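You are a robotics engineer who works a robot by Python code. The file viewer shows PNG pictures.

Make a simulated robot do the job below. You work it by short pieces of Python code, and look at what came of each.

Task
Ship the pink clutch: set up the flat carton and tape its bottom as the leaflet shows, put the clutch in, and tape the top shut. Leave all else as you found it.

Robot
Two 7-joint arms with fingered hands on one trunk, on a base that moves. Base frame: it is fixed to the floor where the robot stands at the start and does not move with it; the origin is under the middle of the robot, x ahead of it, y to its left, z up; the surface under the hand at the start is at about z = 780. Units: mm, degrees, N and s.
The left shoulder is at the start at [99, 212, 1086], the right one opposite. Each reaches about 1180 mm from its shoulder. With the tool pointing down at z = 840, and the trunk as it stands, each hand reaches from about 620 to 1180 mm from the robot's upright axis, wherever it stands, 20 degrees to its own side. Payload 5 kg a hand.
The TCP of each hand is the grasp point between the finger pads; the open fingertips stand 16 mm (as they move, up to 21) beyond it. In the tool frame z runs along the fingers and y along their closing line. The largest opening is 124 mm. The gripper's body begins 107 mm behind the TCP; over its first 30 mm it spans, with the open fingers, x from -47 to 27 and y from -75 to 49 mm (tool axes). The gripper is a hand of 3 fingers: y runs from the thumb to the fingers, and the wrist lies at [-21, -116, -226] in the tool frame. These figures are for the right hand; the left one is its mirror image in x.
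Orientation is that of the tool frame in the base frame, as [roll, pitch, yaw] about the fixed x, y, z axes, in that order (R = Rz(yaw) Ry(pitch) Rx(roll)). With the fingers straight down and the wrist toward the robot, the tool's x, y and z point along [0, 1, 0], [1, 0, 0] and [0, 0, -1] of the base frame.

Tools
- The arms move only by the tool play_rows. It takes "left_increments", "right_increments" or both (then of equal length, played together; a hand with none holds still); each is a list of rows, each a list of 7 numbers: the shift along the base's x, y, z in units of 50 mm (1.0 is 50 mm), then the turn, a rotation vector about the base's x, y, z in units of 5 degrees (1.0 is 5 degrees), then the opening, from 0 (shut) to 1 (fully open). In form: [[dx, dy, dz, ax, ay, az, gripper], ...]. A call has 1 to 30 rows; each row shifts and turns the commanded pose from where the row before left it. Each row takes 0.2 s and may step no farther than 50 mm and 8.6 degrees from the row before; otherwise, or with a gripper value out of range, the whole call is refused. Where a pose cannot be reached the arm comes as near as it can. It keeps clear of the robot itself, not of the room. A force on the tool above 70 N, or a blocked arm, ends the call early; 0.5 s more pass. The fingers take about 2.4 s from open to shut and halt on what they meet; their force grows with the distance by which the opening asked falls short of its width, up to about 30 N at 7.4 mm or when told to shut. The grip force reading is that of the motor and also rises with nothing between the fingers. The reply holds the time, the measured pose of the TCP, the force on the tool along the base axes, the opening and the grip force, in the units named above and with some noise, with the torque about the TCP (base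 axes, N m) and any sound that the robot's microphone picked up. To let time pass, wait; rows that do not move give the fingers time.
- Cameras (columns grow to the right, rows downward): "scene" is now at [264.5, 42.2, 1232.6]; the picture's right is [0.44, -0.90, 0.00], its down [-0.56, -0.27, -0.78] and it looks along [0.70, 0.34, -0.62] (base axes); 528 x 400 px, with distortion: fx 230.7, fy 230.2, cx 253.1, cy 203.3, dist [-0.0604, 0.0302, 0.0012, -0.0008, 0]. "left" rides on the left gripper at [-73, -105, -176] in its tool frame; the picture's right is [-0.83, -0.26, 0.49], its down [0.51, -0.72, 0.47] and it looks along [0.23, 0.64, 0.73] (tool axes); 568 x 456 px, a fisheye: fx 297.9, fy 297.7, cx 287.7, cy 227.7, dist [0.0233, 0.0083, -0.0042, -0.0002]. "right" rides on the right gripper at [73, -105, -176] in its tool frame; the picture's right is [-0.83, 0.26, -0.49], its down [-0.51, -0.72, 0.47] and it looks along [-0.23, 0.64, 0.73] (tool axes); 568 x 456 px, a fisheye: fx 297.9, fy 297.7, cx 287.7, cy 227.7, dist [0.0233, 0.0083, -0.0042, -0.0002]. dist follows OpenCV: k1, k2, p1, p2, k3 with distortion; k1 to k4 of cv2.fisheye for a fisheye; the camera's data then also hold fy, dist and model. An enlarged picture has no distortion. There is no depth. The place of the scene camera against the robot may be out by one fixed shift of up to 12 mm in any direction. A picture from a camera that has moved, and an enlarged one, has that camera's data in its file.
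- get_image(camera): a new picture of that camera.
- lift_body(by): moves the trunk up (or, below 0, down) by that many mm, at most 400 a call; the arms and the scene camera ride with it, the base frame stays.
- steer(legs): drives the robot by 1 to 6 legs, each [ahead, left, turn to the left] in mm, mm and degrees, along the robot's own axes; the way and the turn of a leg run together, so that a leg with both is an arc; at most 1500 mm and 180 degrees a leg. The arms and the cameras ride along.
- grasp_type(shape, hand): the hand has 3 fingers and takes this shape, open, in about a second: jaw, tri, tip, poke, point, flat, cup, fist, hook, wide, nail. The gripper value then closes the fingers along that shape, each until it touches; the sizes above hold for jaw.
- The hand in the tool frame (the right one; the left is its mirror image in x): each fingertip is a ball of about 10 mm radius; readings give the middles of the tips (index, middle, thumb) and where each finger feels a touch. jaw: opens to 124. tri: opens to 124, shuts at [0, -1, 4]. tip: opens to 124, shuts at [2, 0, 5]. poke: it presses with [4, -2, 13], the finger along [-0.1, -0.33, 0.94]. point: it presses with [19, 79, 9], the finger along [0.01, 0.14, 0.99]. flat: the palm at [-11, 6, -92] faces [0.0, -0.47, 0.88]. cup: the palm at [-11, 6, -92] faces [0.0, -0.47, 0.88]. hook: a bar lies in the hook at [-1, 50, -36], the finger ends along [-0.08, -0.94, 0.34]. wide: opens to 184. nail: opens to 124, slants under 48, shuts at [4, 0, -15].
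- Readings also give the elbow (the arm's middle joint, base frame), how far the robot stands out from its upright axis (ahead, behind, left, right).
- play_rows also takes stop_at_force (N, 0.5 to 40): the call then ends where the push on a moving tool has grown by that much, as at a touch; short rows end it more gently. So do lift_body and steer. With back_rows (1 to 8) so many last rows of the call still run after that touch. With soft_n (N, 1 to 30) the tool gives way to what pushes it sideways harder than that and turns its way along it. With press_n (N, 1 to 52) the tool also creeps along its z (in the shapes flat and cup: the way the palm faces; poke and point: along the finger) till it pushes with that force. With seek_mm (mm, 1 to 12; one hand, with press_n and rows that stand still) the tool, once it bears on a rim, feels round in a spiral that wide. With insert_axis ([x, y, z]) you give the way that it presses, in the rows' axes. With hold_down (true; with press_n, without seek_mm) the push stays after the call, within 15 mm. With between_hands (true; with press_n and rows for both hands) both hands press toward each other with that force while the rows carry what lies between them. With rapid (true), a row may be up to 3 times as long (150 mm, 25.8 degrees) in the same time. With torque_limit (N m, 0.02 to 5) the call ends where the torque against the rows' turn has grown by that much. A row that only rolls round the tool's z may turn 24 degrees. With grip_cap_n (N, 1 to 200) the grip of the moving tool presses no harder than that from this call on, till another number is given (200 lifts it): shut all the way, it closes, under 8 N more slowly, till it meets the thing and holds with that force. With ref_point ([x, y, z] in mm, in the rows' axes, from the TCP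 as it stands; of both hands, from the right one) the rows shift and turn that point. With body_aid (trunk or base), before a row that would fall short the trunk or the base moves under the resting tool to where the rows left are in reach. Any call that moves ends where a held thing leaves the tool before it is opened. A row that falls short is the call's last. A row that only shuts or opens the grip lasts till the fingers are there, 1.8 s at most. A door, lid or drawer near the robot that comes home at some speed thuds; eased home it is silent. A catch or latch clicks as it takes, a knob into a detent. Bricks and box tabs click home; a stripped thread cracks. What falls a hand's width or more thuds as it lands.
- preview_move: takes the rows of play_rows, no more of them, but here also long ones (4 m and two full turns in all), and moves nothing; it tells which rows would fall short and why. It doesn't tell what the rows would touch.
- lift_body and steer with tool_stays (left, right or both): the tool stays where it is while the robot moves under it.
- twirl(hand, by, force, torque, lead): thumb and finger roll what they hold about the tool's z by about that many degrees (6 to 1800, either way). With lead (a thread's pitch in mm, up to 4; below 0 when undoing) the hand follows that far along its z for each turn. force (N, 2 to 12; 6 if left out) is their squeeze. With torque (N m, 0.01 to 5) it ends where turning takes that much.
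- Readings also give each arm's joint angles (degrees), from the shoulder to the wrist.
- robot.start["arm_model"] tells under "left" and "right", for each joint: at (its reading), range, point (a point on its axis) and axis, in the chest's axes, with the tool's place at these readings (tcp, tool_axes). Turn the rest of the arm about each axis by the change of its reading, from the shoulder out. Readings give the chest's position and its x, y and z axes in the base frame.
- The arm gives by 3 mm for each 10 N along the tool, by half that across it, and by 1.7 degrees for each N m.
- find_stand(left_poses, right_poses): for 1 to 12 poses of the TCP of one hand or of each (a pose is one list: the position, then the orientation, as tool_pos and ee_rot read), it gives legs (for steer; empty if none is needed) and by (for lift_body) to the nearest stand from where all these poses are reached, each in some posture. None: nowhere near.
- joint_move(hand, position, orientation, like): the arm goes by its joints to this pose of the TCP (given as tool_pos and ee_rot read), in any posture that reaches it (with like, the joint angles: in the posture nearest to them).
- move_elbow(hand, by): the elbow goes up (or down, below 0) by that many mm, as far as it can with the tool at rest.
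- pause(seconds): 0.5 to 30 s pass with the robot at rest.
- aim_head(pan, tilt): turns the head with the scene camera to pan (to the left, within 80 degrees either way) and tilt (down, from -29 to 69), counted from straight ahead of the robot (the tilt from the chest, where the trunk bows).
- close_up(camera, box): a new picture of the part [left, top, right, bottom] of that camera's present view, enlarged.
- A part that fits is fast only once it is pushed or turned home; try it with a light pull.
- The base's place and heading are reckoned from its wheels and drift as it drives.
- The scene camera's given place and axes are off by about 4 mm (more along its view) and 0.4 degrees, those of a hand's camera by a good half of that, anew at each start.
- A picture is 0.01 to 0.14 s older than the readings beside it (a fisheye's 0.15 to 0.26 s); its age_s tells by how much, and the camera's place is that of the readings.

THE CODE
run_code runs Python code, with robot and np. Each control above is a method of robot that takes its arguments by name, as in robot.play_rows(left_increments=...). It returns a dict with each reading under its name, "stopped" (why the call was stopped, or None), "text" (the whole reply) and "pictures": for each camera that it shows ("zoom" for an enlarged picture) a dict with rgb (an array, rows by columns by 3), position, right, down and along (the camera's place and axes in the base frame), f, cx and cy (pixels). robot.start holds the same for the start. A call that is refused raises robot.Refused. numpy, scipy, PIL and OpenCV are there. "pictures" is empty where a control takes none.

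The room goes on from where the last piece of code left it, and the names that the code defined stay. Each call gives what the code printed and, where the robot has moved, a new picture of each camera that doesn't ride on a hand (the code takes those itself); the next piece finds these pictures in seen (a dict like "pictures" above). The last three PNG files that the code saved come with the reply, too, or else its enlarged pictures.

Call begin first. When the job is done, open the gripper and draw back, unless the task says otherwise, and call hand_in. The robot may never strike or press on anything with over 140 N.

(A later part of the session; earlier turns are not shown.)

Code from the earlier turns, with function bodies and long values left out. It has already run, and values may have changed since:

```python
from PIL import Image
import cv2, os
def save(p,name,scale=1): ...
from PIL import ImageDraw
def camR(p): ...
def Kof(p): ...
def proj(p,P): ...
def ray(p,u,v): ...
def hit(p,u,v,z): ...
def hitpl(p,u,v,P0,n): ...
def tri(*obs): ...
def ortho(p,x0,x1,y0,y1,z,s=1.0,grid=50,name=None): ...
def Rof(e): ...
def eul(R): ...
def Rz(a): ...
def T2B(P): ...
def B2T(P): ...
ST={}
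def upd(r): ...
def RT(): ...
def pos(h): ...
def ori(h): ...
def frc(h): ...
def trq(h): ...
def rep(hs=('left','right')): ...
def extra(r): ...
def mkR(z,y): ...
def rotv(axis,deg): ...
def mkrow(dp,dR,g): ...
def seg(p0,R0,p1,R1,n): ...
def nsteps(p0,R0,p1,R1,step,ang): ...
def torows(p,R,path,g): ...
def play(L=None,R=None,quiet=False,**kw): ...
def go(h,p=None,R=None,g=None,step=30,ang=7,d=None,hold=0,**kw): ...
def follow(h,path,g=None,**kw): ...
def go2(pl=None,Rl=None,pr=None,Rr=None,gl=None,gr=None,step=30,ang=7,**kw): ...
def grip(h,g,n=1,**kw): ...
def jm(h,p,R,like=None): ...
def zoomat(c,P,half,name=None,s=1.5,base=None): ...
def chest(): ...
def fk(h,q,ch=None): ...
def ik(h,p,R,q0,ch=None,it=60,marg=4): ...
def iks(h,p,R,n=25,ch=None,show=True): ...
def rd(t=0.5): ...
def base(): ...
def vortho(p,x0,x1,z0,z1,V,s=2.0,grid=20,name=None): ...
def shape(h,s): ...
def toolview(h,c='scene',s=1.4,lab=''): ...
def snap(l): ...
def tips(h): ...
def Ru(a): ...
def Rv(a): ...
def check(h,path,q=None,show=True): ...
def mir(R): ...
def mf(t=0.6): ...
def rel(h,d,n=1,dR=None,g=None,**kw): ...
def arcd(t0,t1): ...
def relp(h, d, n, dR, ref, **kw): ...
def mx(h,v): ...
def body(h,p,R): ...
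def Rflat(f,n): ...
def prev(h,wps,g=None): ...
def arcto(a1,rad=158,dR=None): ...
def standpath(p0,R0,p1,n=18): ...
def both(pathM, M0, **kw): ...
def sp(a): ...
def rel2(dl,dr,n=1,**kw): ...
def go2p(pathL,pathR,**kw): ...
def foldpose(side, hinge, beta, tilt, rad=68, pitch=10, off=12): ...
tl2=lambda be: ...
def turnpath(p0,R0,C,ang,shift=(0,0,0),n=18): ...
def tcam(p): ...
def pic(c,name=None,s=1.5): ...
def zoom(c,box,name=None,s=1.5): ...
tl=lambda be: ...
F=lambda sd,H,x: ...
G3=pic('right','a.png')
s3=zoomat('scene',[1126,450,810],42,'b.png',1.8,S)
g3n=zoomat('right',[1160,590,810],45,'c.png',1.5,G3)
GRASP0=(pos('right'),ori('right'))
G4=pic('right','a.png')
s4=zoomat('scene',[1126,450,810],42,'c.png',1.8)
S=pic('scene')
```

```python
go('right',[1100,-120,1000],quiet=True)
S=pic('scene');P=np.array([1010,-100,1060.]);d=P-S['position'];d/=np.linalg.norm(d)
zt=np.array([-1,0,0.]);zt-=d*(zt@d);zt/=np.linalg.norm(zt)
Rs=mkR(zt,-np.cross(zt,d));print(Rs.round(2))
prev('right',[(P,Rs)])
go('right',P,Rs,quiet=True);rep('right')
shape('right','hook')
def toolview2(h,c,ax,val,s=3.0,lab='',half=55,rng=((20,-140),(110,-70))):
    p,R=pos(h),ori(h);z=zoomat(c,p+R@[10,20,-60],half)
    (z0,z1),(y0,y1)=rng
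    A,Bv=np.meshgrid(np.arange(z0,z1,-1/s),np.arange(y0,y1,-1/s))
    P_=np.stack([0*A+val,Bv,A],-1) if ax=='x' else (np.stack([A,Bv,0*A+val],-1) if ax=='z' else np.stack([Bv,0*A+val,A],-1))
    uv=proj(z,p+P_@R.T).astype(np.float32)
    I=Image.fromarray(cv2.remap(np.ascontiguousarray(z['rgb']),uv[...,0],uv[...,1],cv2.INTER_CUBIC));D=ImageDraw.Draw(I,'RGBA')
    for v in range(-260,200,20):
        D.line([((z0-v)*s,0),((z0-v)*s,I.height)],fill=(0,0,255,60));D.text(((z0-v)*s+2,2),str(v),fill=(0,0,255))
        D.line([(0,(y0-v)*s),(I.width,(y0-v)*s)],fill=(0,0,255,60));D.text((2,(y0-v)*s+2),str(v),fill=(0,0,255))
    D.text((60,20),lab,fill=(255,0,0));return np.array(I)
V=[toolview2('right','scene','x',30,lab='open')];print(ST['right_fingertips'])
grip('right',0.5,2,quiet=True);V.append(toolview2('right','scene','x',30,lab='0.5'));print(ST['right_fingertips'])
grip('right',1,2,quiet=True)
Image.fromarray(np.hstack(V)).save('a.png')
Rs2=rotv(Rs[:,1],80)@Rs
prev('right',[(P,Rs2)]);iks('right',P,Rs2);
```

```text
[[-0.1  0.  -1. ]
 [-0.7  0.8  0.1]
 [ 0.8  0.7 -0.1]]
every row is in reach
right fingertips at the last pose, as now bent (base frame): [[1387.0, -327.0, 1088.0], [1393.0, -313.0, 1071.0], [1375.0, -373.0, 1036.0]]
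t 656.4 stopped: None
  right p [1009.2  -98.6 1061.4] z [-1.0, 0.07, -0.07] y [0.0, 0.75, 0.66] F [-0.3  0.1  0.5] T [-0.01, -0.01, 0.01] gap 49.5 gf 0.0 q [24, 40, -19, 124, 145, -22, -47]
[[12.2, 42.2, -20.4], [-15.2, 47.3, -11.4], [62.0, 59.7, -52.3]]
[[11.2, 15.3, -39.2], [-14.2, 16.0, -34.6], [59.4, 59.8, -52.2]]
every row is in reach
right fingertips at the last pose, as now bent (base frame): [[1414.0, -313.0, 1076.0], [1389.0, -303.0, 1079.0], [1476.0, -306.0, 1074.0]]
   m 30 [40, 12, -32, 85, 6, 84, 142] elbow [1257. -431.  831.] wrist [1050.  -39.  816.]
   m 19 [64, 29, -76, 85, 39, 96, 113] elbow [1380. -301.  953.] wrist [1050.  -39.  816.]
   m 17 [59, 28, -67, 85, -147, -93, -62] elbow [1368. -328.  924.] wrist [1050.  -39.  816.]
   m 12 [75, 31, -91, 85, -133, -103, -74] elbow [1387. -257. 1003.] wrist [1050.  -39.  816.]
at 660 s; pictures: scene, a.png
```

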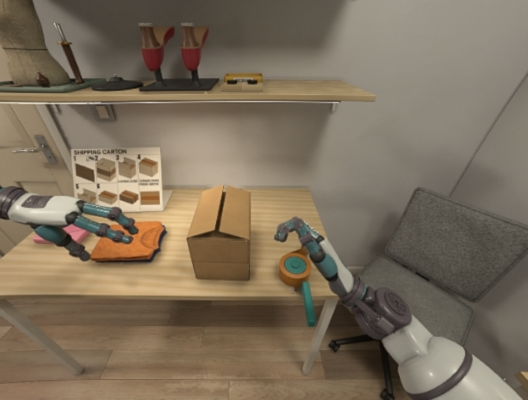

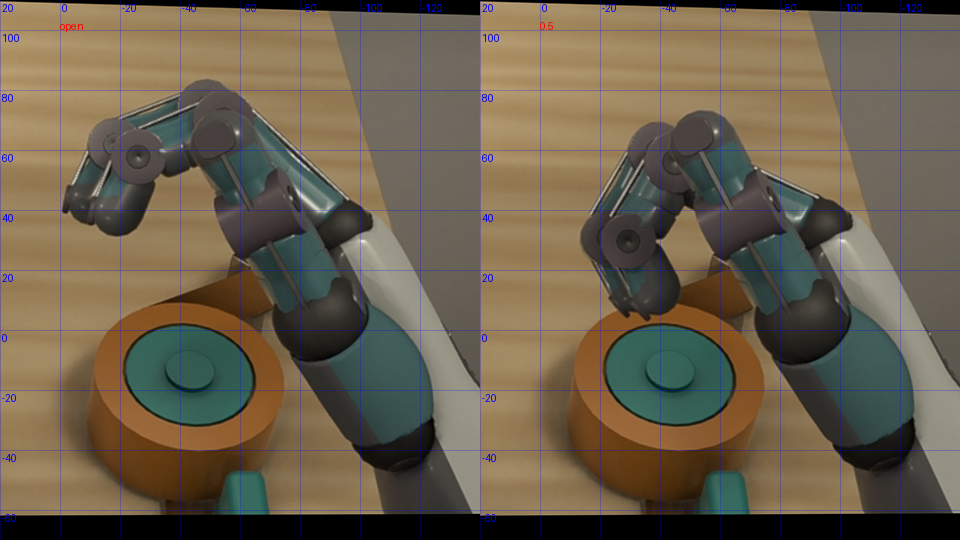

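```python
rep('left')
go('left',[760,-120,1000],Rv(-40)@Ru(6)@mkR([0,0,-1],[1,0,0]),quiet=True,hold=3);rep('left')
E=pic('left','b.png')
A=toolview2('right','left','z',-60,lab='x horiz, y vert',half=70,rng=((100,-80),(110,-90)))
Image.fromarray(A).save('a.png');print(ori('right').T@(E['position']-pos('right')))
```

```text
t 660.3 stopped: None
  left p [ 638.9  -81.3 1079.3] z [0.47, 0.1, -0.87] y [0.88, -0.01, 0.48] F [ 0.8 -0.2  0.2] T [-0.01, -0.01, -0.02] gap 122.6 gf 0.1 q [81, 84, -61, 109, 149, -62, -85]
t 662.0 stopped: None
  left p [ 759.7 -119.7 1001.4] z [0.63, 0.1, -0.77] y [0.77, 0.0, 0.64] F [ 0.   0.3 -0.7] T [-0.03, 0.0, -0.03] gap 122.6 gf 0.0 q [68, 79, -63, 117, 158, -46, -98]
[118.7 -82.1 427.5]
at 662 s; pictures: scene, b.png, a.png
```

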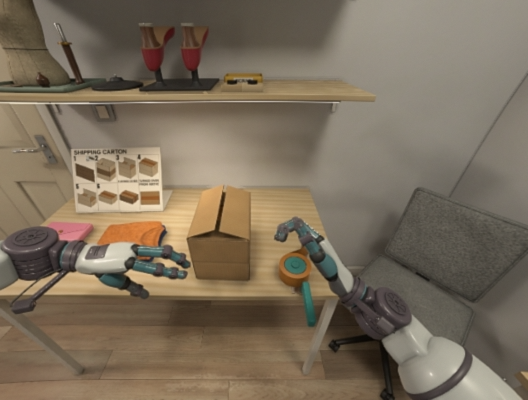

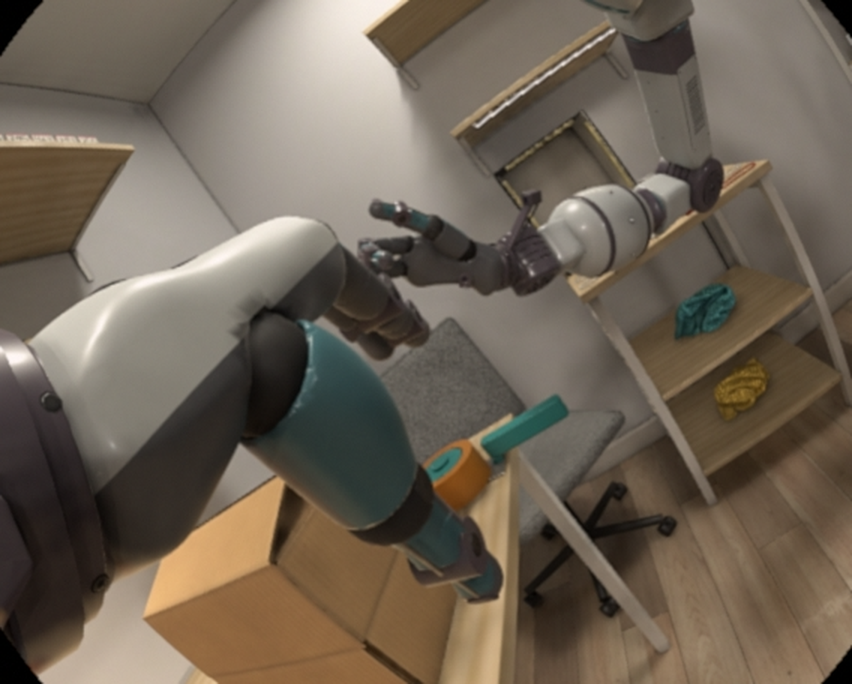

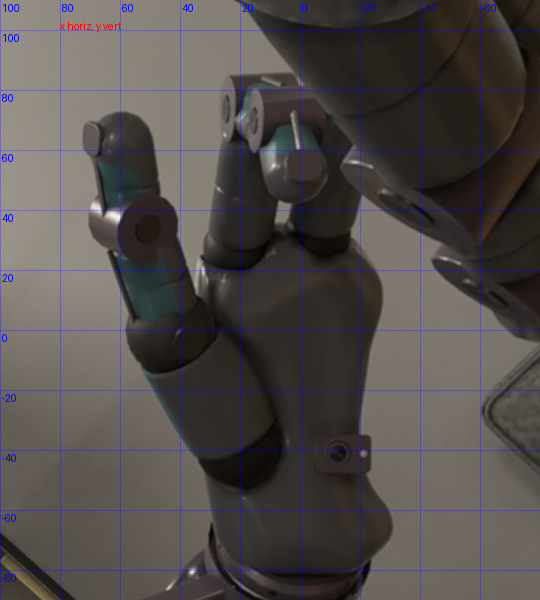

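```python
go('left',[640,-60,1080],quiet=True)
# hook grasp orientation relative to the gun lying flat (butt toward -V, hub up)
Rh=mkR([0,0,-1],[-1,0,0])@(Rv(-18)@Ru(-15)).T
print(Rh.round(2),'butt in tool',Rh.T@[0,-1,0],'-n in tool',Rh.T@[0,0,-1])
HC=np.array([0,27,-55.])
ph=np.array([1133,-43,810.])-Rh@HC
print(ph,body('right',ph,Rh));iks('right',ph,Rh)
prev('right',[([1100,-100,1000],Rh),(ph+[-15,0,120],Rh),(ph,Rh)])
```

```text
[[-0.1 -1.   0.2]
 [-0.9  0.  -0.3]
 [ 0.3 -0.3 -0.9]] butt in tool [1.  0.  0.3] -n in tool [-0.3  0.3  0.9]
[1172.6  -60.   766.5] {'cam': array([1225.,  -75.,  977.]), 'wrist': array([1231.,   30.,  998.]), 'heel': array([1226.,  -12.,  933.]), 'thumbbase': array([1205.,  -45.,  841.]), 'knuckle': array([1115.,  -31.,  845.])}
   m 44 [86, 49, -85, 94, 98, -71, -44] elbow [1513. -289. 1120.] wrist [1231.   30.  997.]
   m 22 [59, 40, -45, 94, 79, -93, -45] elbow [1462. -347.  979.] wrist [1230.   30.  997.]
   m 8 [50, 29, -25, 94, -115, 107, 131] elbow [1391. -373.  907.] wrist [1231.   30.  997.]
   m 7 [50, 28, -25, 94, 65, -108, -49] elbow [1389. -374.  905.] wrist [1231.   30.  997.]
every row is in reach
right fingertips at the last pose, as now bent (base frame): [[1508.0, -348.0, 778.0], [1514.0, -327.0, 762.0], [1469.0, -376.0, 818.0]]
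at 664 s; pictures: scene
```

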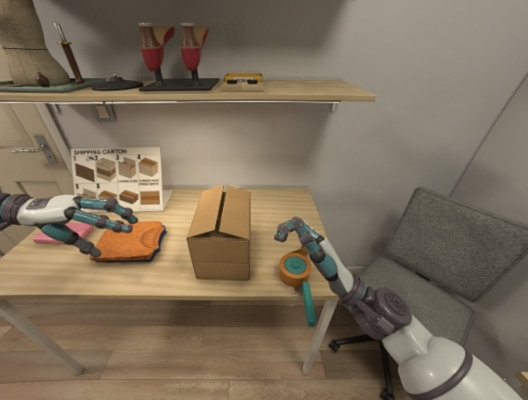

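```python
go('right',[1100,-100,1000],Rh,quiet=True);go('right',ph+[-15,0,130],Rh,quiet=True,hold=3);rep('right')
G6=pic('right','a.png');S=pic('scene');s6=zoomat('scene',[1133,0,810],50,'b.png',1.8,S)
A=ortho(G6,1060,1200,-150,100,826,3,20);B=ortho(s6,1060,1200,-150,100,826,3,20)
Image.fromarray(np.hstack([A,B])).save('c.png')
```

```text
t 668.7 stopped: None
  right p [1158.   -61.4  898.8] z [0.25, -0.31, -0.92] y [-0.97, -0.0, -0.26] F [-0.3  0.   0.1] T [-0.02, 0.0, -0.04] gap 39.9 gf 0.1 q [81, 49, -64, 102, 96, -88, -35]
at 669 s; pictures: scene, a.png, b.png, c.png
```

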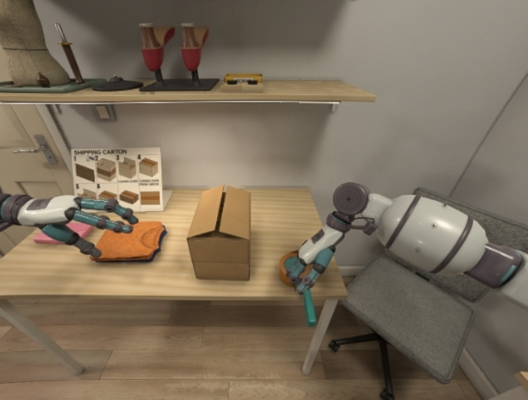

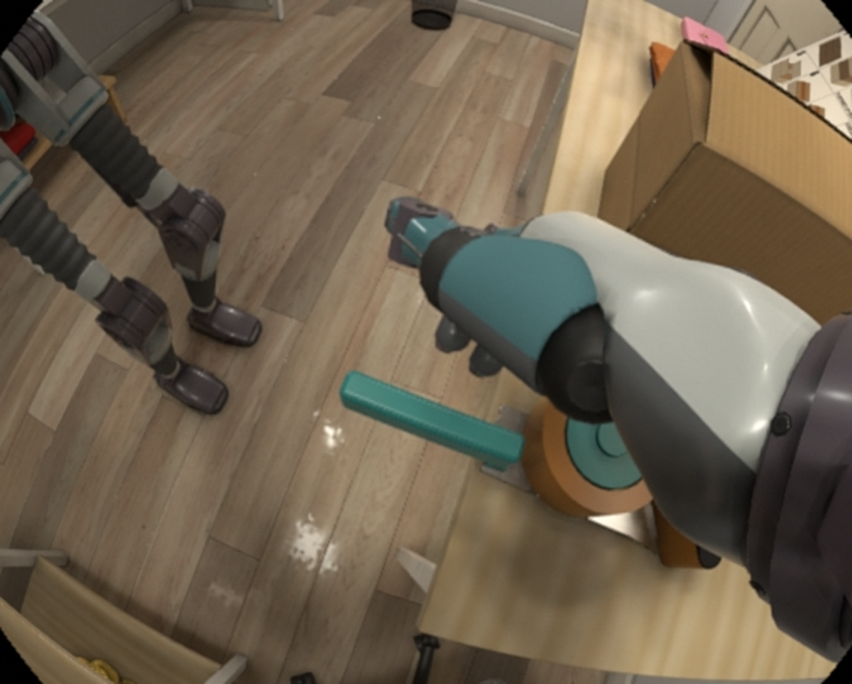

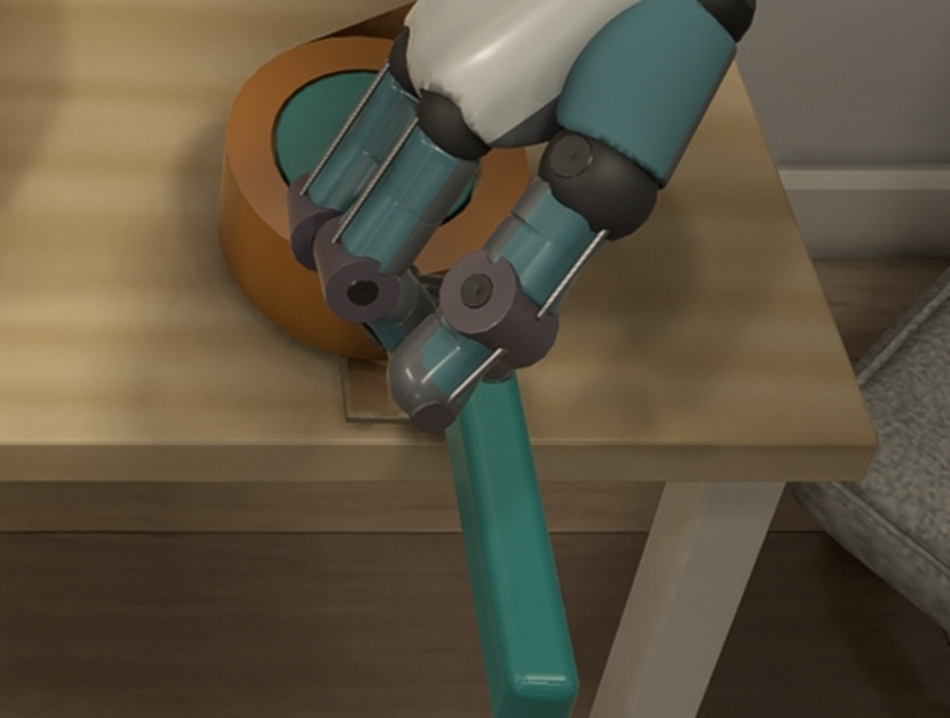

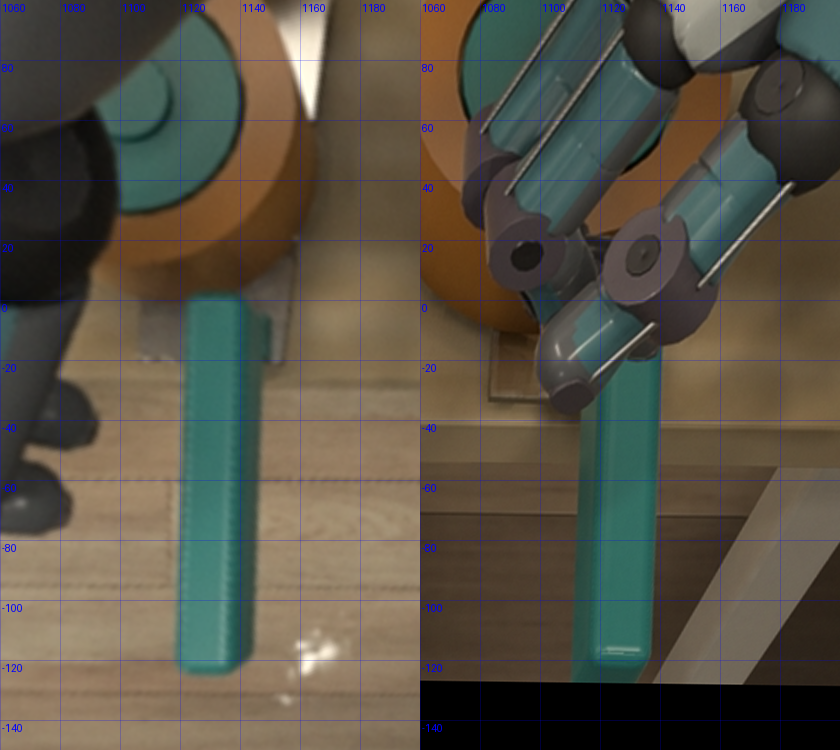

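```python
print('roller top',hit(G6,709/1.5,556/1.5,835))
Rh2=Rz(-1.8)@Rh;ph=np.array([1130,-45,810.])-Rh2@HC
go('right',ph+[-12,0,50],Rh2,quiet=True,step=15);go('right',ph+[-12,0,5],Rh2,step=4,stop_at_force=2.5);rep('right')
go('right',ph+[0,0,4],Rh2,step=3,stop_at_force=2.5,hold=0);rep('right');print(tips('right'))
pic('right','a.png');zoomat('scene',[1133,-30,810],45,'b.png',1.8);
```

```text
roller top [1171.6  164.9  835. ]
   >> right joints allow a turn about the tool's z of: [190.0, -140.0]
t 673.0 stopped: None
  right p [1156.4  -63.2  772.5] z [0.23, -0.31, -0.92] y [-0.97, 0.03, -0.25] F [0.6 0.2 0. ] T [-0.0, -0.02, 0.0] gap 39.9 gf 0.1 q [74, 47, -67, 96, 90, -79, -40]
   >> right joints allow a turn about the tool's z of: [190.0, -140.0]
t 674.5 stopped: None
  right p [1170.4  -63.3  769.9] z [0.24, -0.32, -0.92] y [-0.96, 0.03, -0.26] F [-0.2  0.4 -0.3] T [0.01, 0.0, 0.03] gap 39.9 gf 0.1 q [73, 47, -67, 95, 90, -80, -41]
[[1123.6  -66.9  780.9]
 [1125.4  -44.8  764.8]
 [1093.8 -102.8  820.4]]
at 674 s; pictures: scene, a.png, b.png
```

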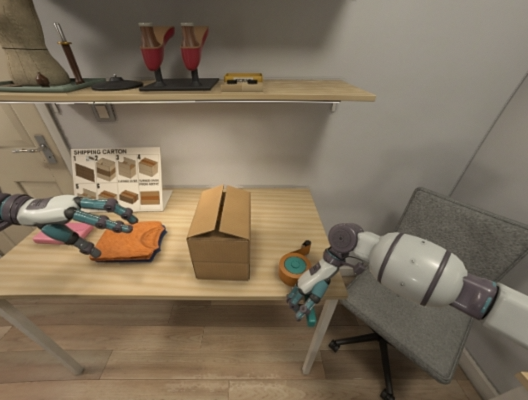

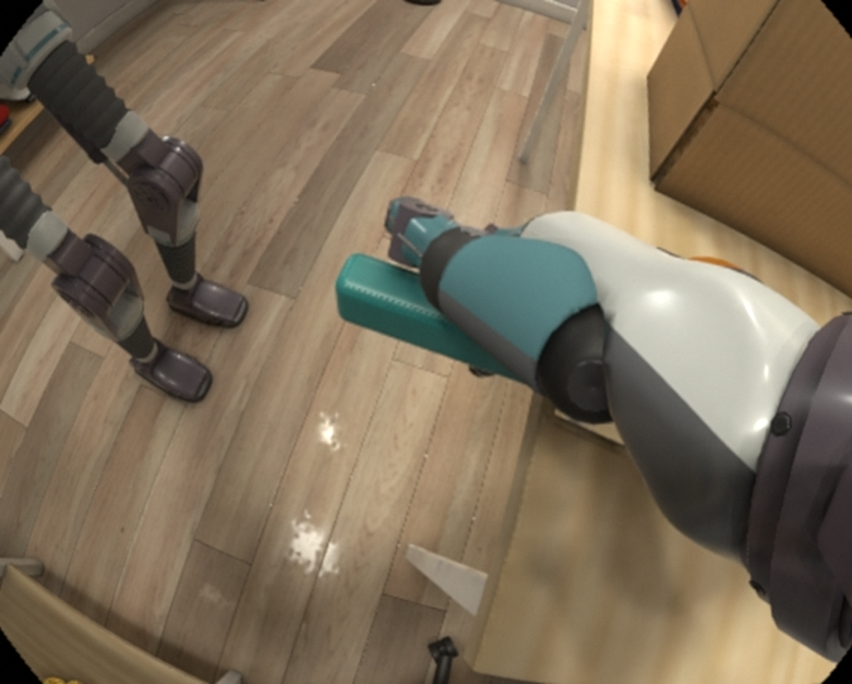

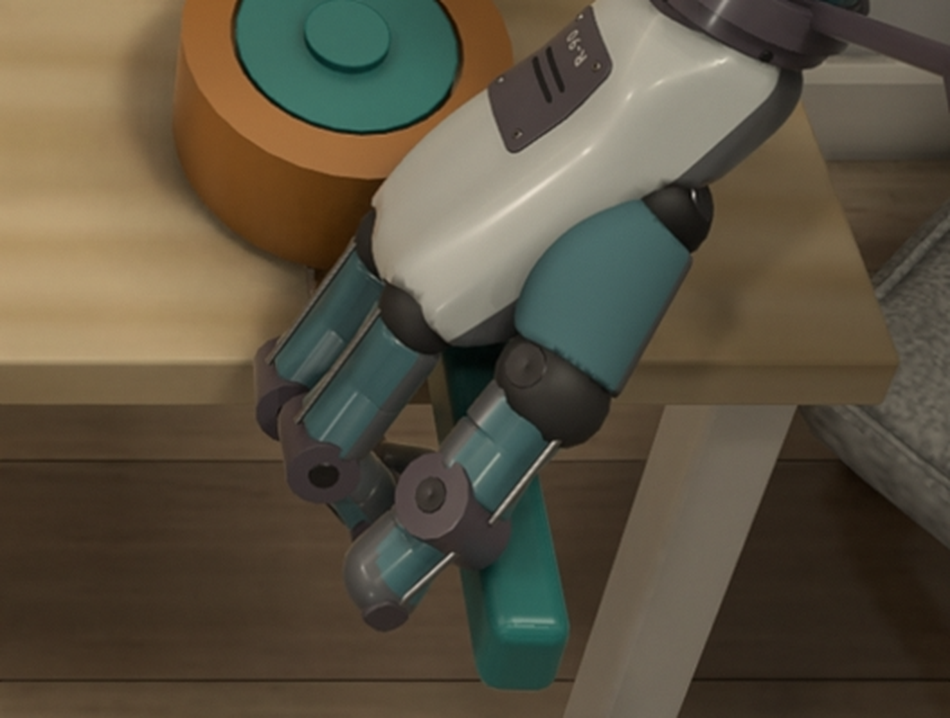

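```python
go('right',d=[2,0,-2],quiet=True)
for g in (0.8,0.65,0.5,0.3,0.0):
    r=grip('right',g,2,quiet=True)
    print(g,ST['right_finger_gap'],ST['right_grip_force'],frc('right'),np.round(trq('right'),2),ST['right_fingertips'],[l for l in r['text'].split('\n') if 'touch' in l])
pic('right','a.png');zoomat('scene',[1133,20,810],60,'b.png',1.8);
```

```text
0.8 30.8 3.2 [ 0.   0.3 -0.5] [-0.  -0.1 -0. ] [[12.0, 28.2, -27.6], [-14.1, 29.1, -20.8], [61.3, 59.5, -51.8]] ['right_touch: [[13.7, 26.0, -33.5], -, [48.1, 24.4, -60.2]]']
0.65 25.7 2.8 [0.7 0.4 0.2] [-0.1 -0.  -0. ] [[10.9, 22.1, -30.5], [-13.7, 19.6, -29.3], [61.3, 59.5, -51.8]] ['right_touch: [[12.9, 20.4, -37.4], -, [46.2, 20.0, -64.2]]']
0.5 20.5 7.2 [-0.  -0.3  0.1] [-0.1 -0.1 -0.1] [[11.1, 15.5, -32.4], [-13.9, 12.2, -38.2], [63.2, 59.0, -52.3]] ['right_touch: [[13.4, 14.5, -40.7], -, [45.3, 17.9, -65.3]]']
0.3 16.0 20.1 [-1.3  1.7  0. ] [0.1 0.2 0. ] [[11.0, 9.2, -37.0], [-14.8, 5.2, -45.4], [64.0, 58.8, -52.7]] ['right_touch: [[13.2, 9.0, -43.3], [-11.3, 5.8, -51.7], [43.9, 15.3, -68.1]]']
0.0 14.4 30.3 [-0.5  0.   2.2] [0.4 0.4 0.1] [[9.8, 4.0, -38.8], [-14.5, 3.3, -47.4], [64.0, 58.8, -52.7]] ['right_touch: [[12.6, 4.8, -45.1], [-12.2, 3.8, -54.2], [42.2, 15.5, -68.4]]']
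at 680 s; pictures: scene, a.png, b.png
```

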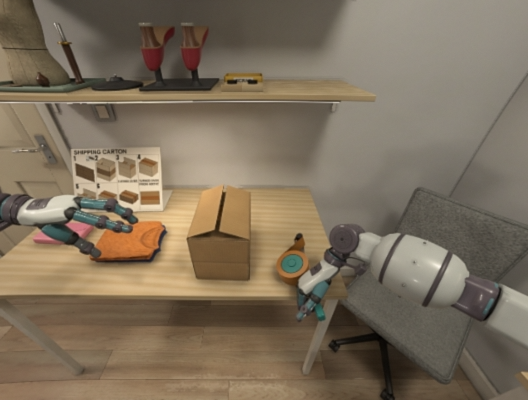

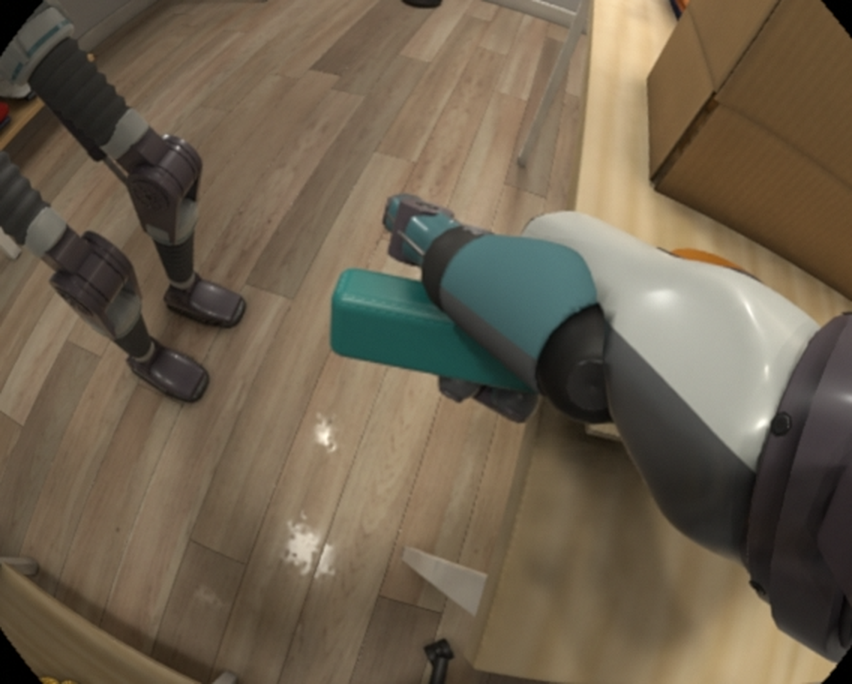

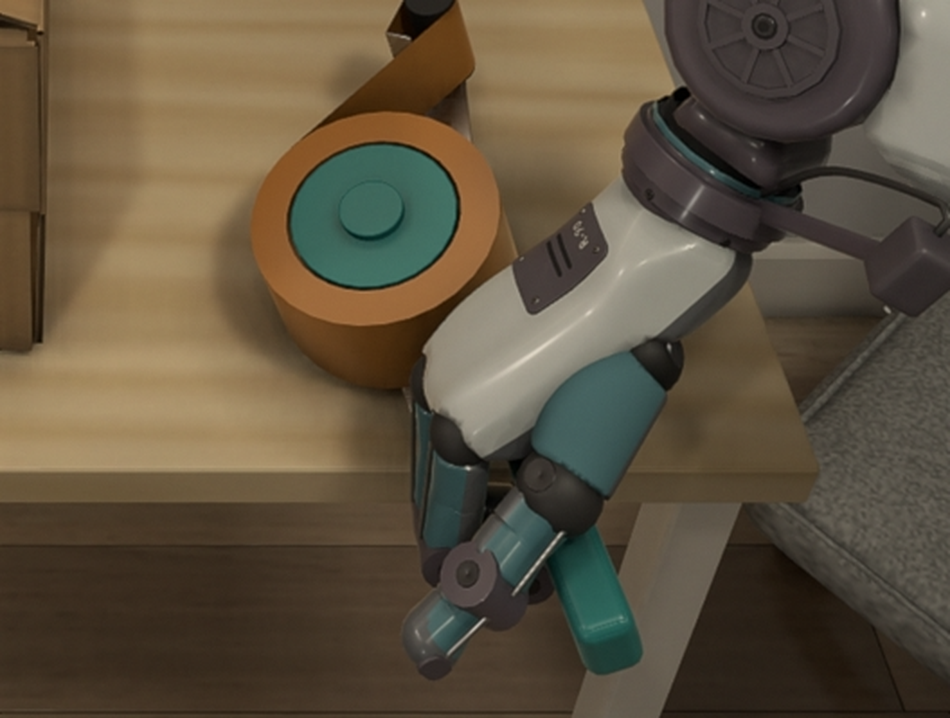

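```python
go('right',d=[0,0,15],step=3,quiet=True);print(mf(),np.round(trq('right'),2),ST['right_fingertips'])
a=zoomat('scene',[1133,40,830],60,'a.png',1.6)
r=go('right',d=[0,0,50],step=5);print(mf(1.5),np.round(trq('right'),2),ST['right_fingertips'])
pic('right','c.png');zoomat('scene',[1133,40,880],60,'b.png',1.6);
```

```text
(array([-0.1,  0.2, -0.4]), array([-1.6,  1. ,  0.5])) [0.1 0.2 0.2] [[9.7, -4.0, -42.9], [-14.1, -4.3, -52.1], [62.7, 58.7, -52.3]]
   >> right_touch: [[11.0, -5.2, -50.0], [-11.7, -5.4, -60.4], [32.7, -2.3, -81.1]]
   >> right joints allow a turn about the tool's z of: [190.0, -140.0]
(array([ 0.3, -0. ,  0.9]), array([ 0. ,  0.3, -4.2])) [-0.5 -0.2  0. ] [[7.2, -7.6, -44.7], [-14.8, -7.9, -55.1], [62.7, 58.7, -52.3]]
at 686 s; pictures: scene, a.png, c.png, b.png
```

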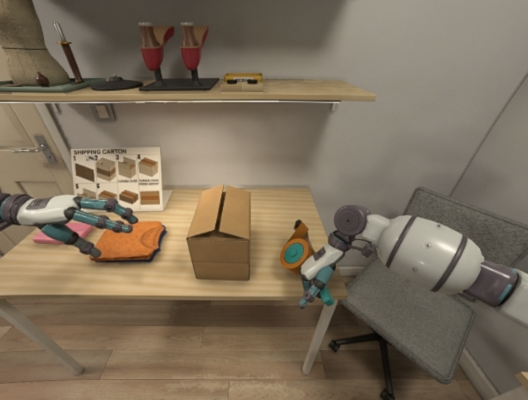

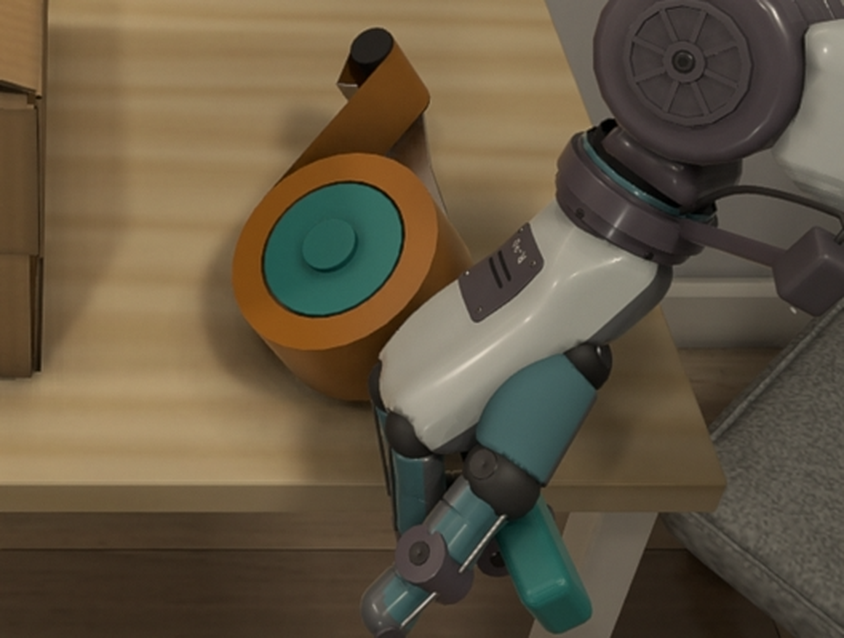

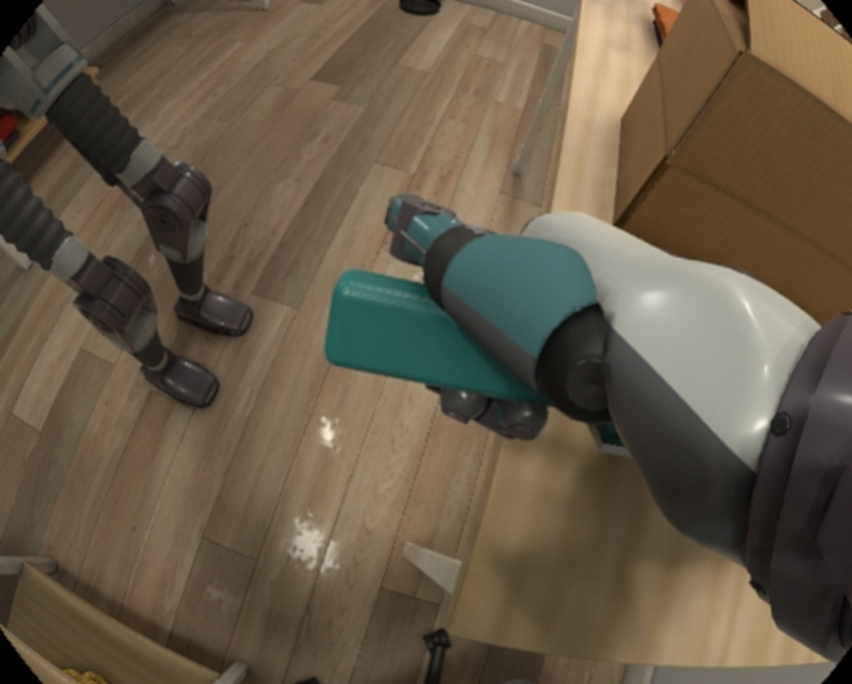

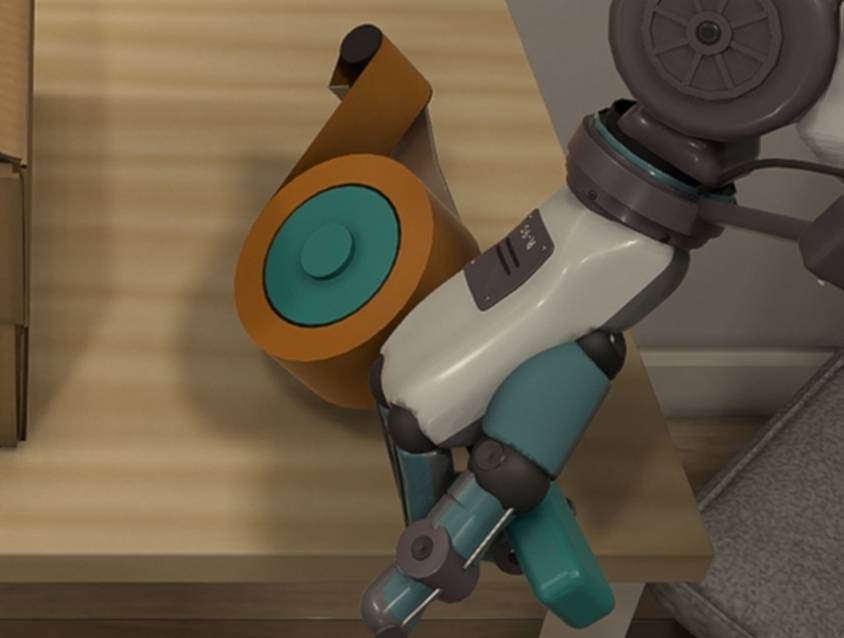

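```python
HB=[200,160,380,300]
ims=[]
for i in range(3):
    ims.append(zoom('right',HB)['rgb']);r=rd(5);print(ST['right_fingertips'],ST['right_grip_force'],ST['right_finger_gap'],[l for l in r['text'].split('\n') if 'touch' in l])
ims.append(zoom('right',HB)['rgb'])
Image.fromarray(np.vstack([np.hstack(ims[:2]),np.hstack(ims[2:])])).save('a.png')
zoomat('scene',[1133,40,880],60,'b.png',1.6);
```

```text
[[7.2, -7.6, -44.7], [-14.8, -7.9, -55.1], [62.7, 58.7, -52.3]] 30.3 10.0 ['right_touch: [[12.0, -5.2, -49.6], [-11.9, -4.6, -60.3], [32.8, -3.2, -80.4]]']
[[7.2, -7.6, -44.7], [-14.8, -7.9, -55.1], [62.7, 58.7, -52.3]] 29.7 10.0 ['right_touch: [[11.2, -4.8, -50.1], [-12.0, -5.0, -59.2], [32.6, -2.6, -80.6]]']
[[7.2, -7.6, -44.7], [-14.8, -7.9, -55.1], [62.7, 58.7, -52.3]] 30.3 10.0 ['right_touch: [[11.7, -4.5, -49.1], [-11.3, -4.9, -59.3], [32.3, -3.0, -80.0]]']
at 701 s; pictures: scene, a.png, b.png
```

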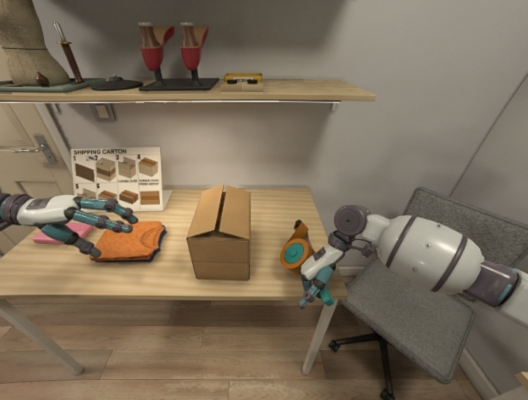

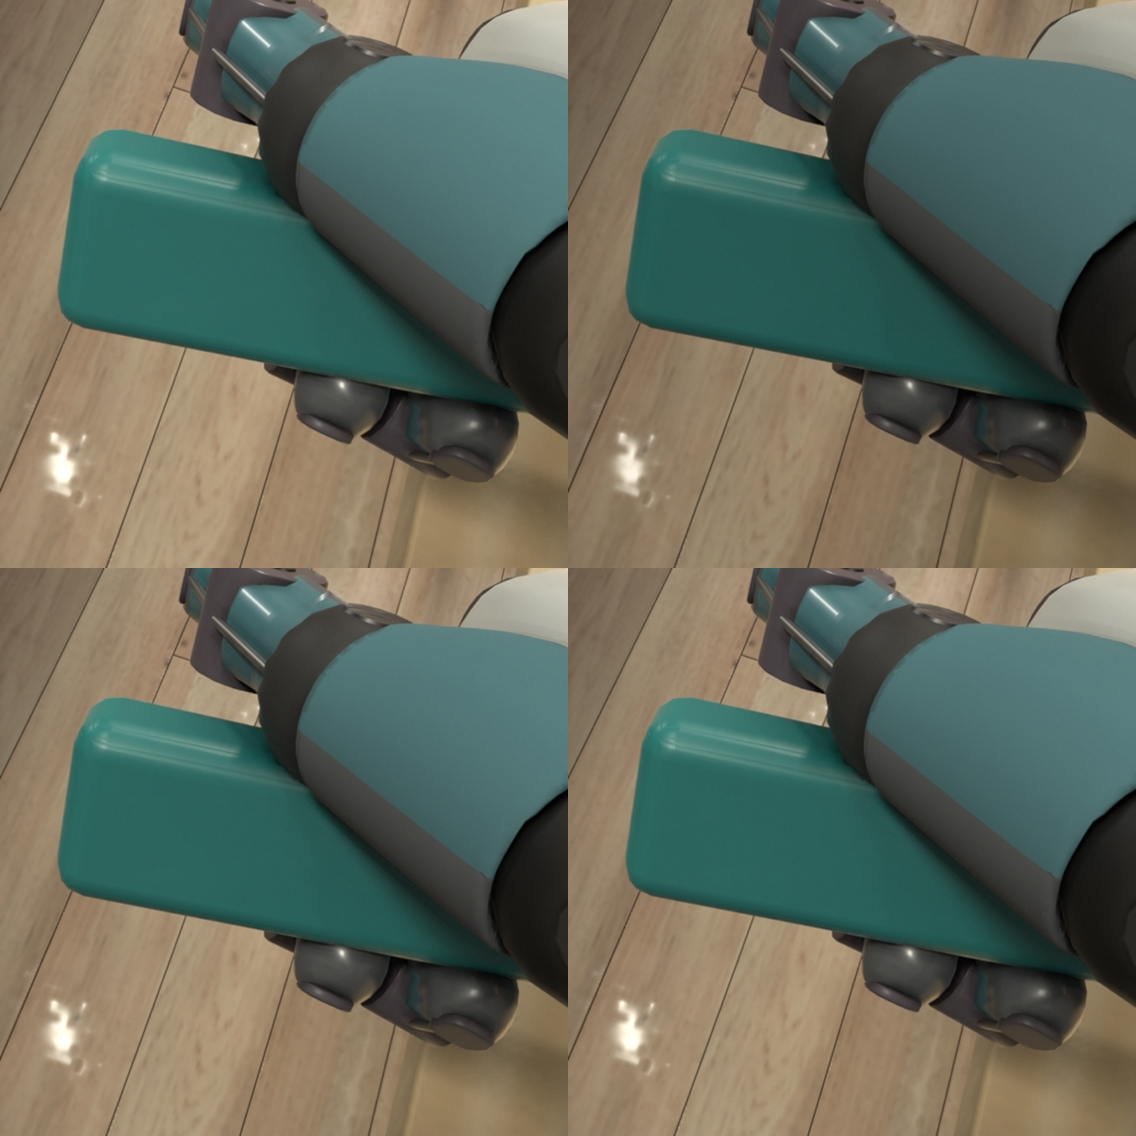

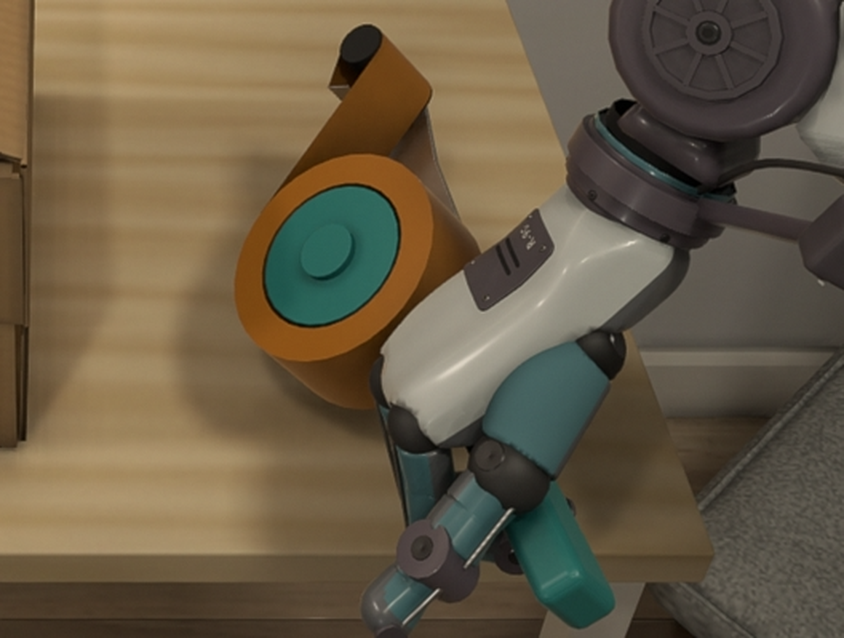

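```python
o3=np.array([1133.5,429,810])
print('roller',hit(g3n,545/1.5,456/1.5,835)-o3,hit(s4,530/1.8,98/1.8,835)-o3,tri((g3n,545/1.5,456/1.5),(s4,530/1.8,98/1.8)))
print('blade',hit(g3n,514/1.5,237/1.5,835)-o3,hit(g3n,470/1.5,280/1.5,835)-o3)
print('hub',hit(s3,423/1.8,241/1.8,840)-o3,hit(G4,584/1.5,468/1.5,840)-o3)
# model in (s,h,n) about the roller's middle
GM=dict(hf=np.array([-33.5,-163,0.]),roll=np.array([-59.,-102,0]),blade=np.array([-25.,-12,0]),broot=np.array([-16.,-20,0]))
def circ(c,r,n,k=40):
    a=np.linspace(0,2*np.pi,k);return np.stack([c[0]+r*np.cos(a),c[1]+r*np.sin(a),np.full(k,n)],1)
def gunlines():
    L=[circ([0,0],11,25),circ([0,0],11,-25),circ(GM['roll'],52,24),circ(GM['roll'],52,-24),circ(GM['roll'],13.5,30),circ(GM['roll'],36,25)]
    hx,hy=GM['hf'][:2]
    for n in(16,-16): L.append(np.array([[hx-10,hy,n],[hx+10,hy,n],[hx+10,hy-127.5,n],[hx-10,hy-127.5,n],[hx-10,hy,n]]))
    for sx in(-10,10): L.append(np.array([[hx+sx,hy-127.5,16],[hx+sx,hy-127.5,-16]]))
    b,r=GM['blade'],GM['broot'];L.append(np.array([r+[0,0,25],b+[0,0,25],b-[0,0,25],r-[0,0,25]]))
    return L
def overlay(p,lines,name=None,s=1.5,col=(0,255,0)):
    I=Image.fromarray(p['rgb']).resize((int(p['rgb'].shape[1]*s),int(p['rgb'].shape[0]*s)),Image.LANCZOS);D=ImageDraw.Draw(I)
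    for l in lines:
        l=np.asarray(l,float);l=np.vstack([np.linspace(l[i],l[i+1],6) for i in range(len(l)-1)])
        uv=proj(p,l)
        if (uv>-5e3).all(): D.line([tuple((x+0.5)*s-0.5) for x in uv],fill=col,width=1)
    if name:I.save(name)
    return I
def gl(P,R): return [P+l@R.T for l in gunlines()]
P3=o3-GM['hf']
overlay(s3,gl(P3,np.eye(3)),'a.png',1.8);overlay(G3,gl(P3,np.eye(3)),'b.png',2);overlay(g3n,gl(P3,np.eye(3)),'c.png');
```

```text
roller [ 33.5 165.2  25. ] [ 36.4 164.2  25. ] (array([1168.5,  588.9,  838.6]), array([0.6, 0.6]))
blade [  8.4 153.   25. ] [ 17.4 144.8  25. ]
hub [-25.8  58.6  30. ] [-19.3  60.7  30. ]
at 701 s; pictures: a.png, b.png, c.png
```

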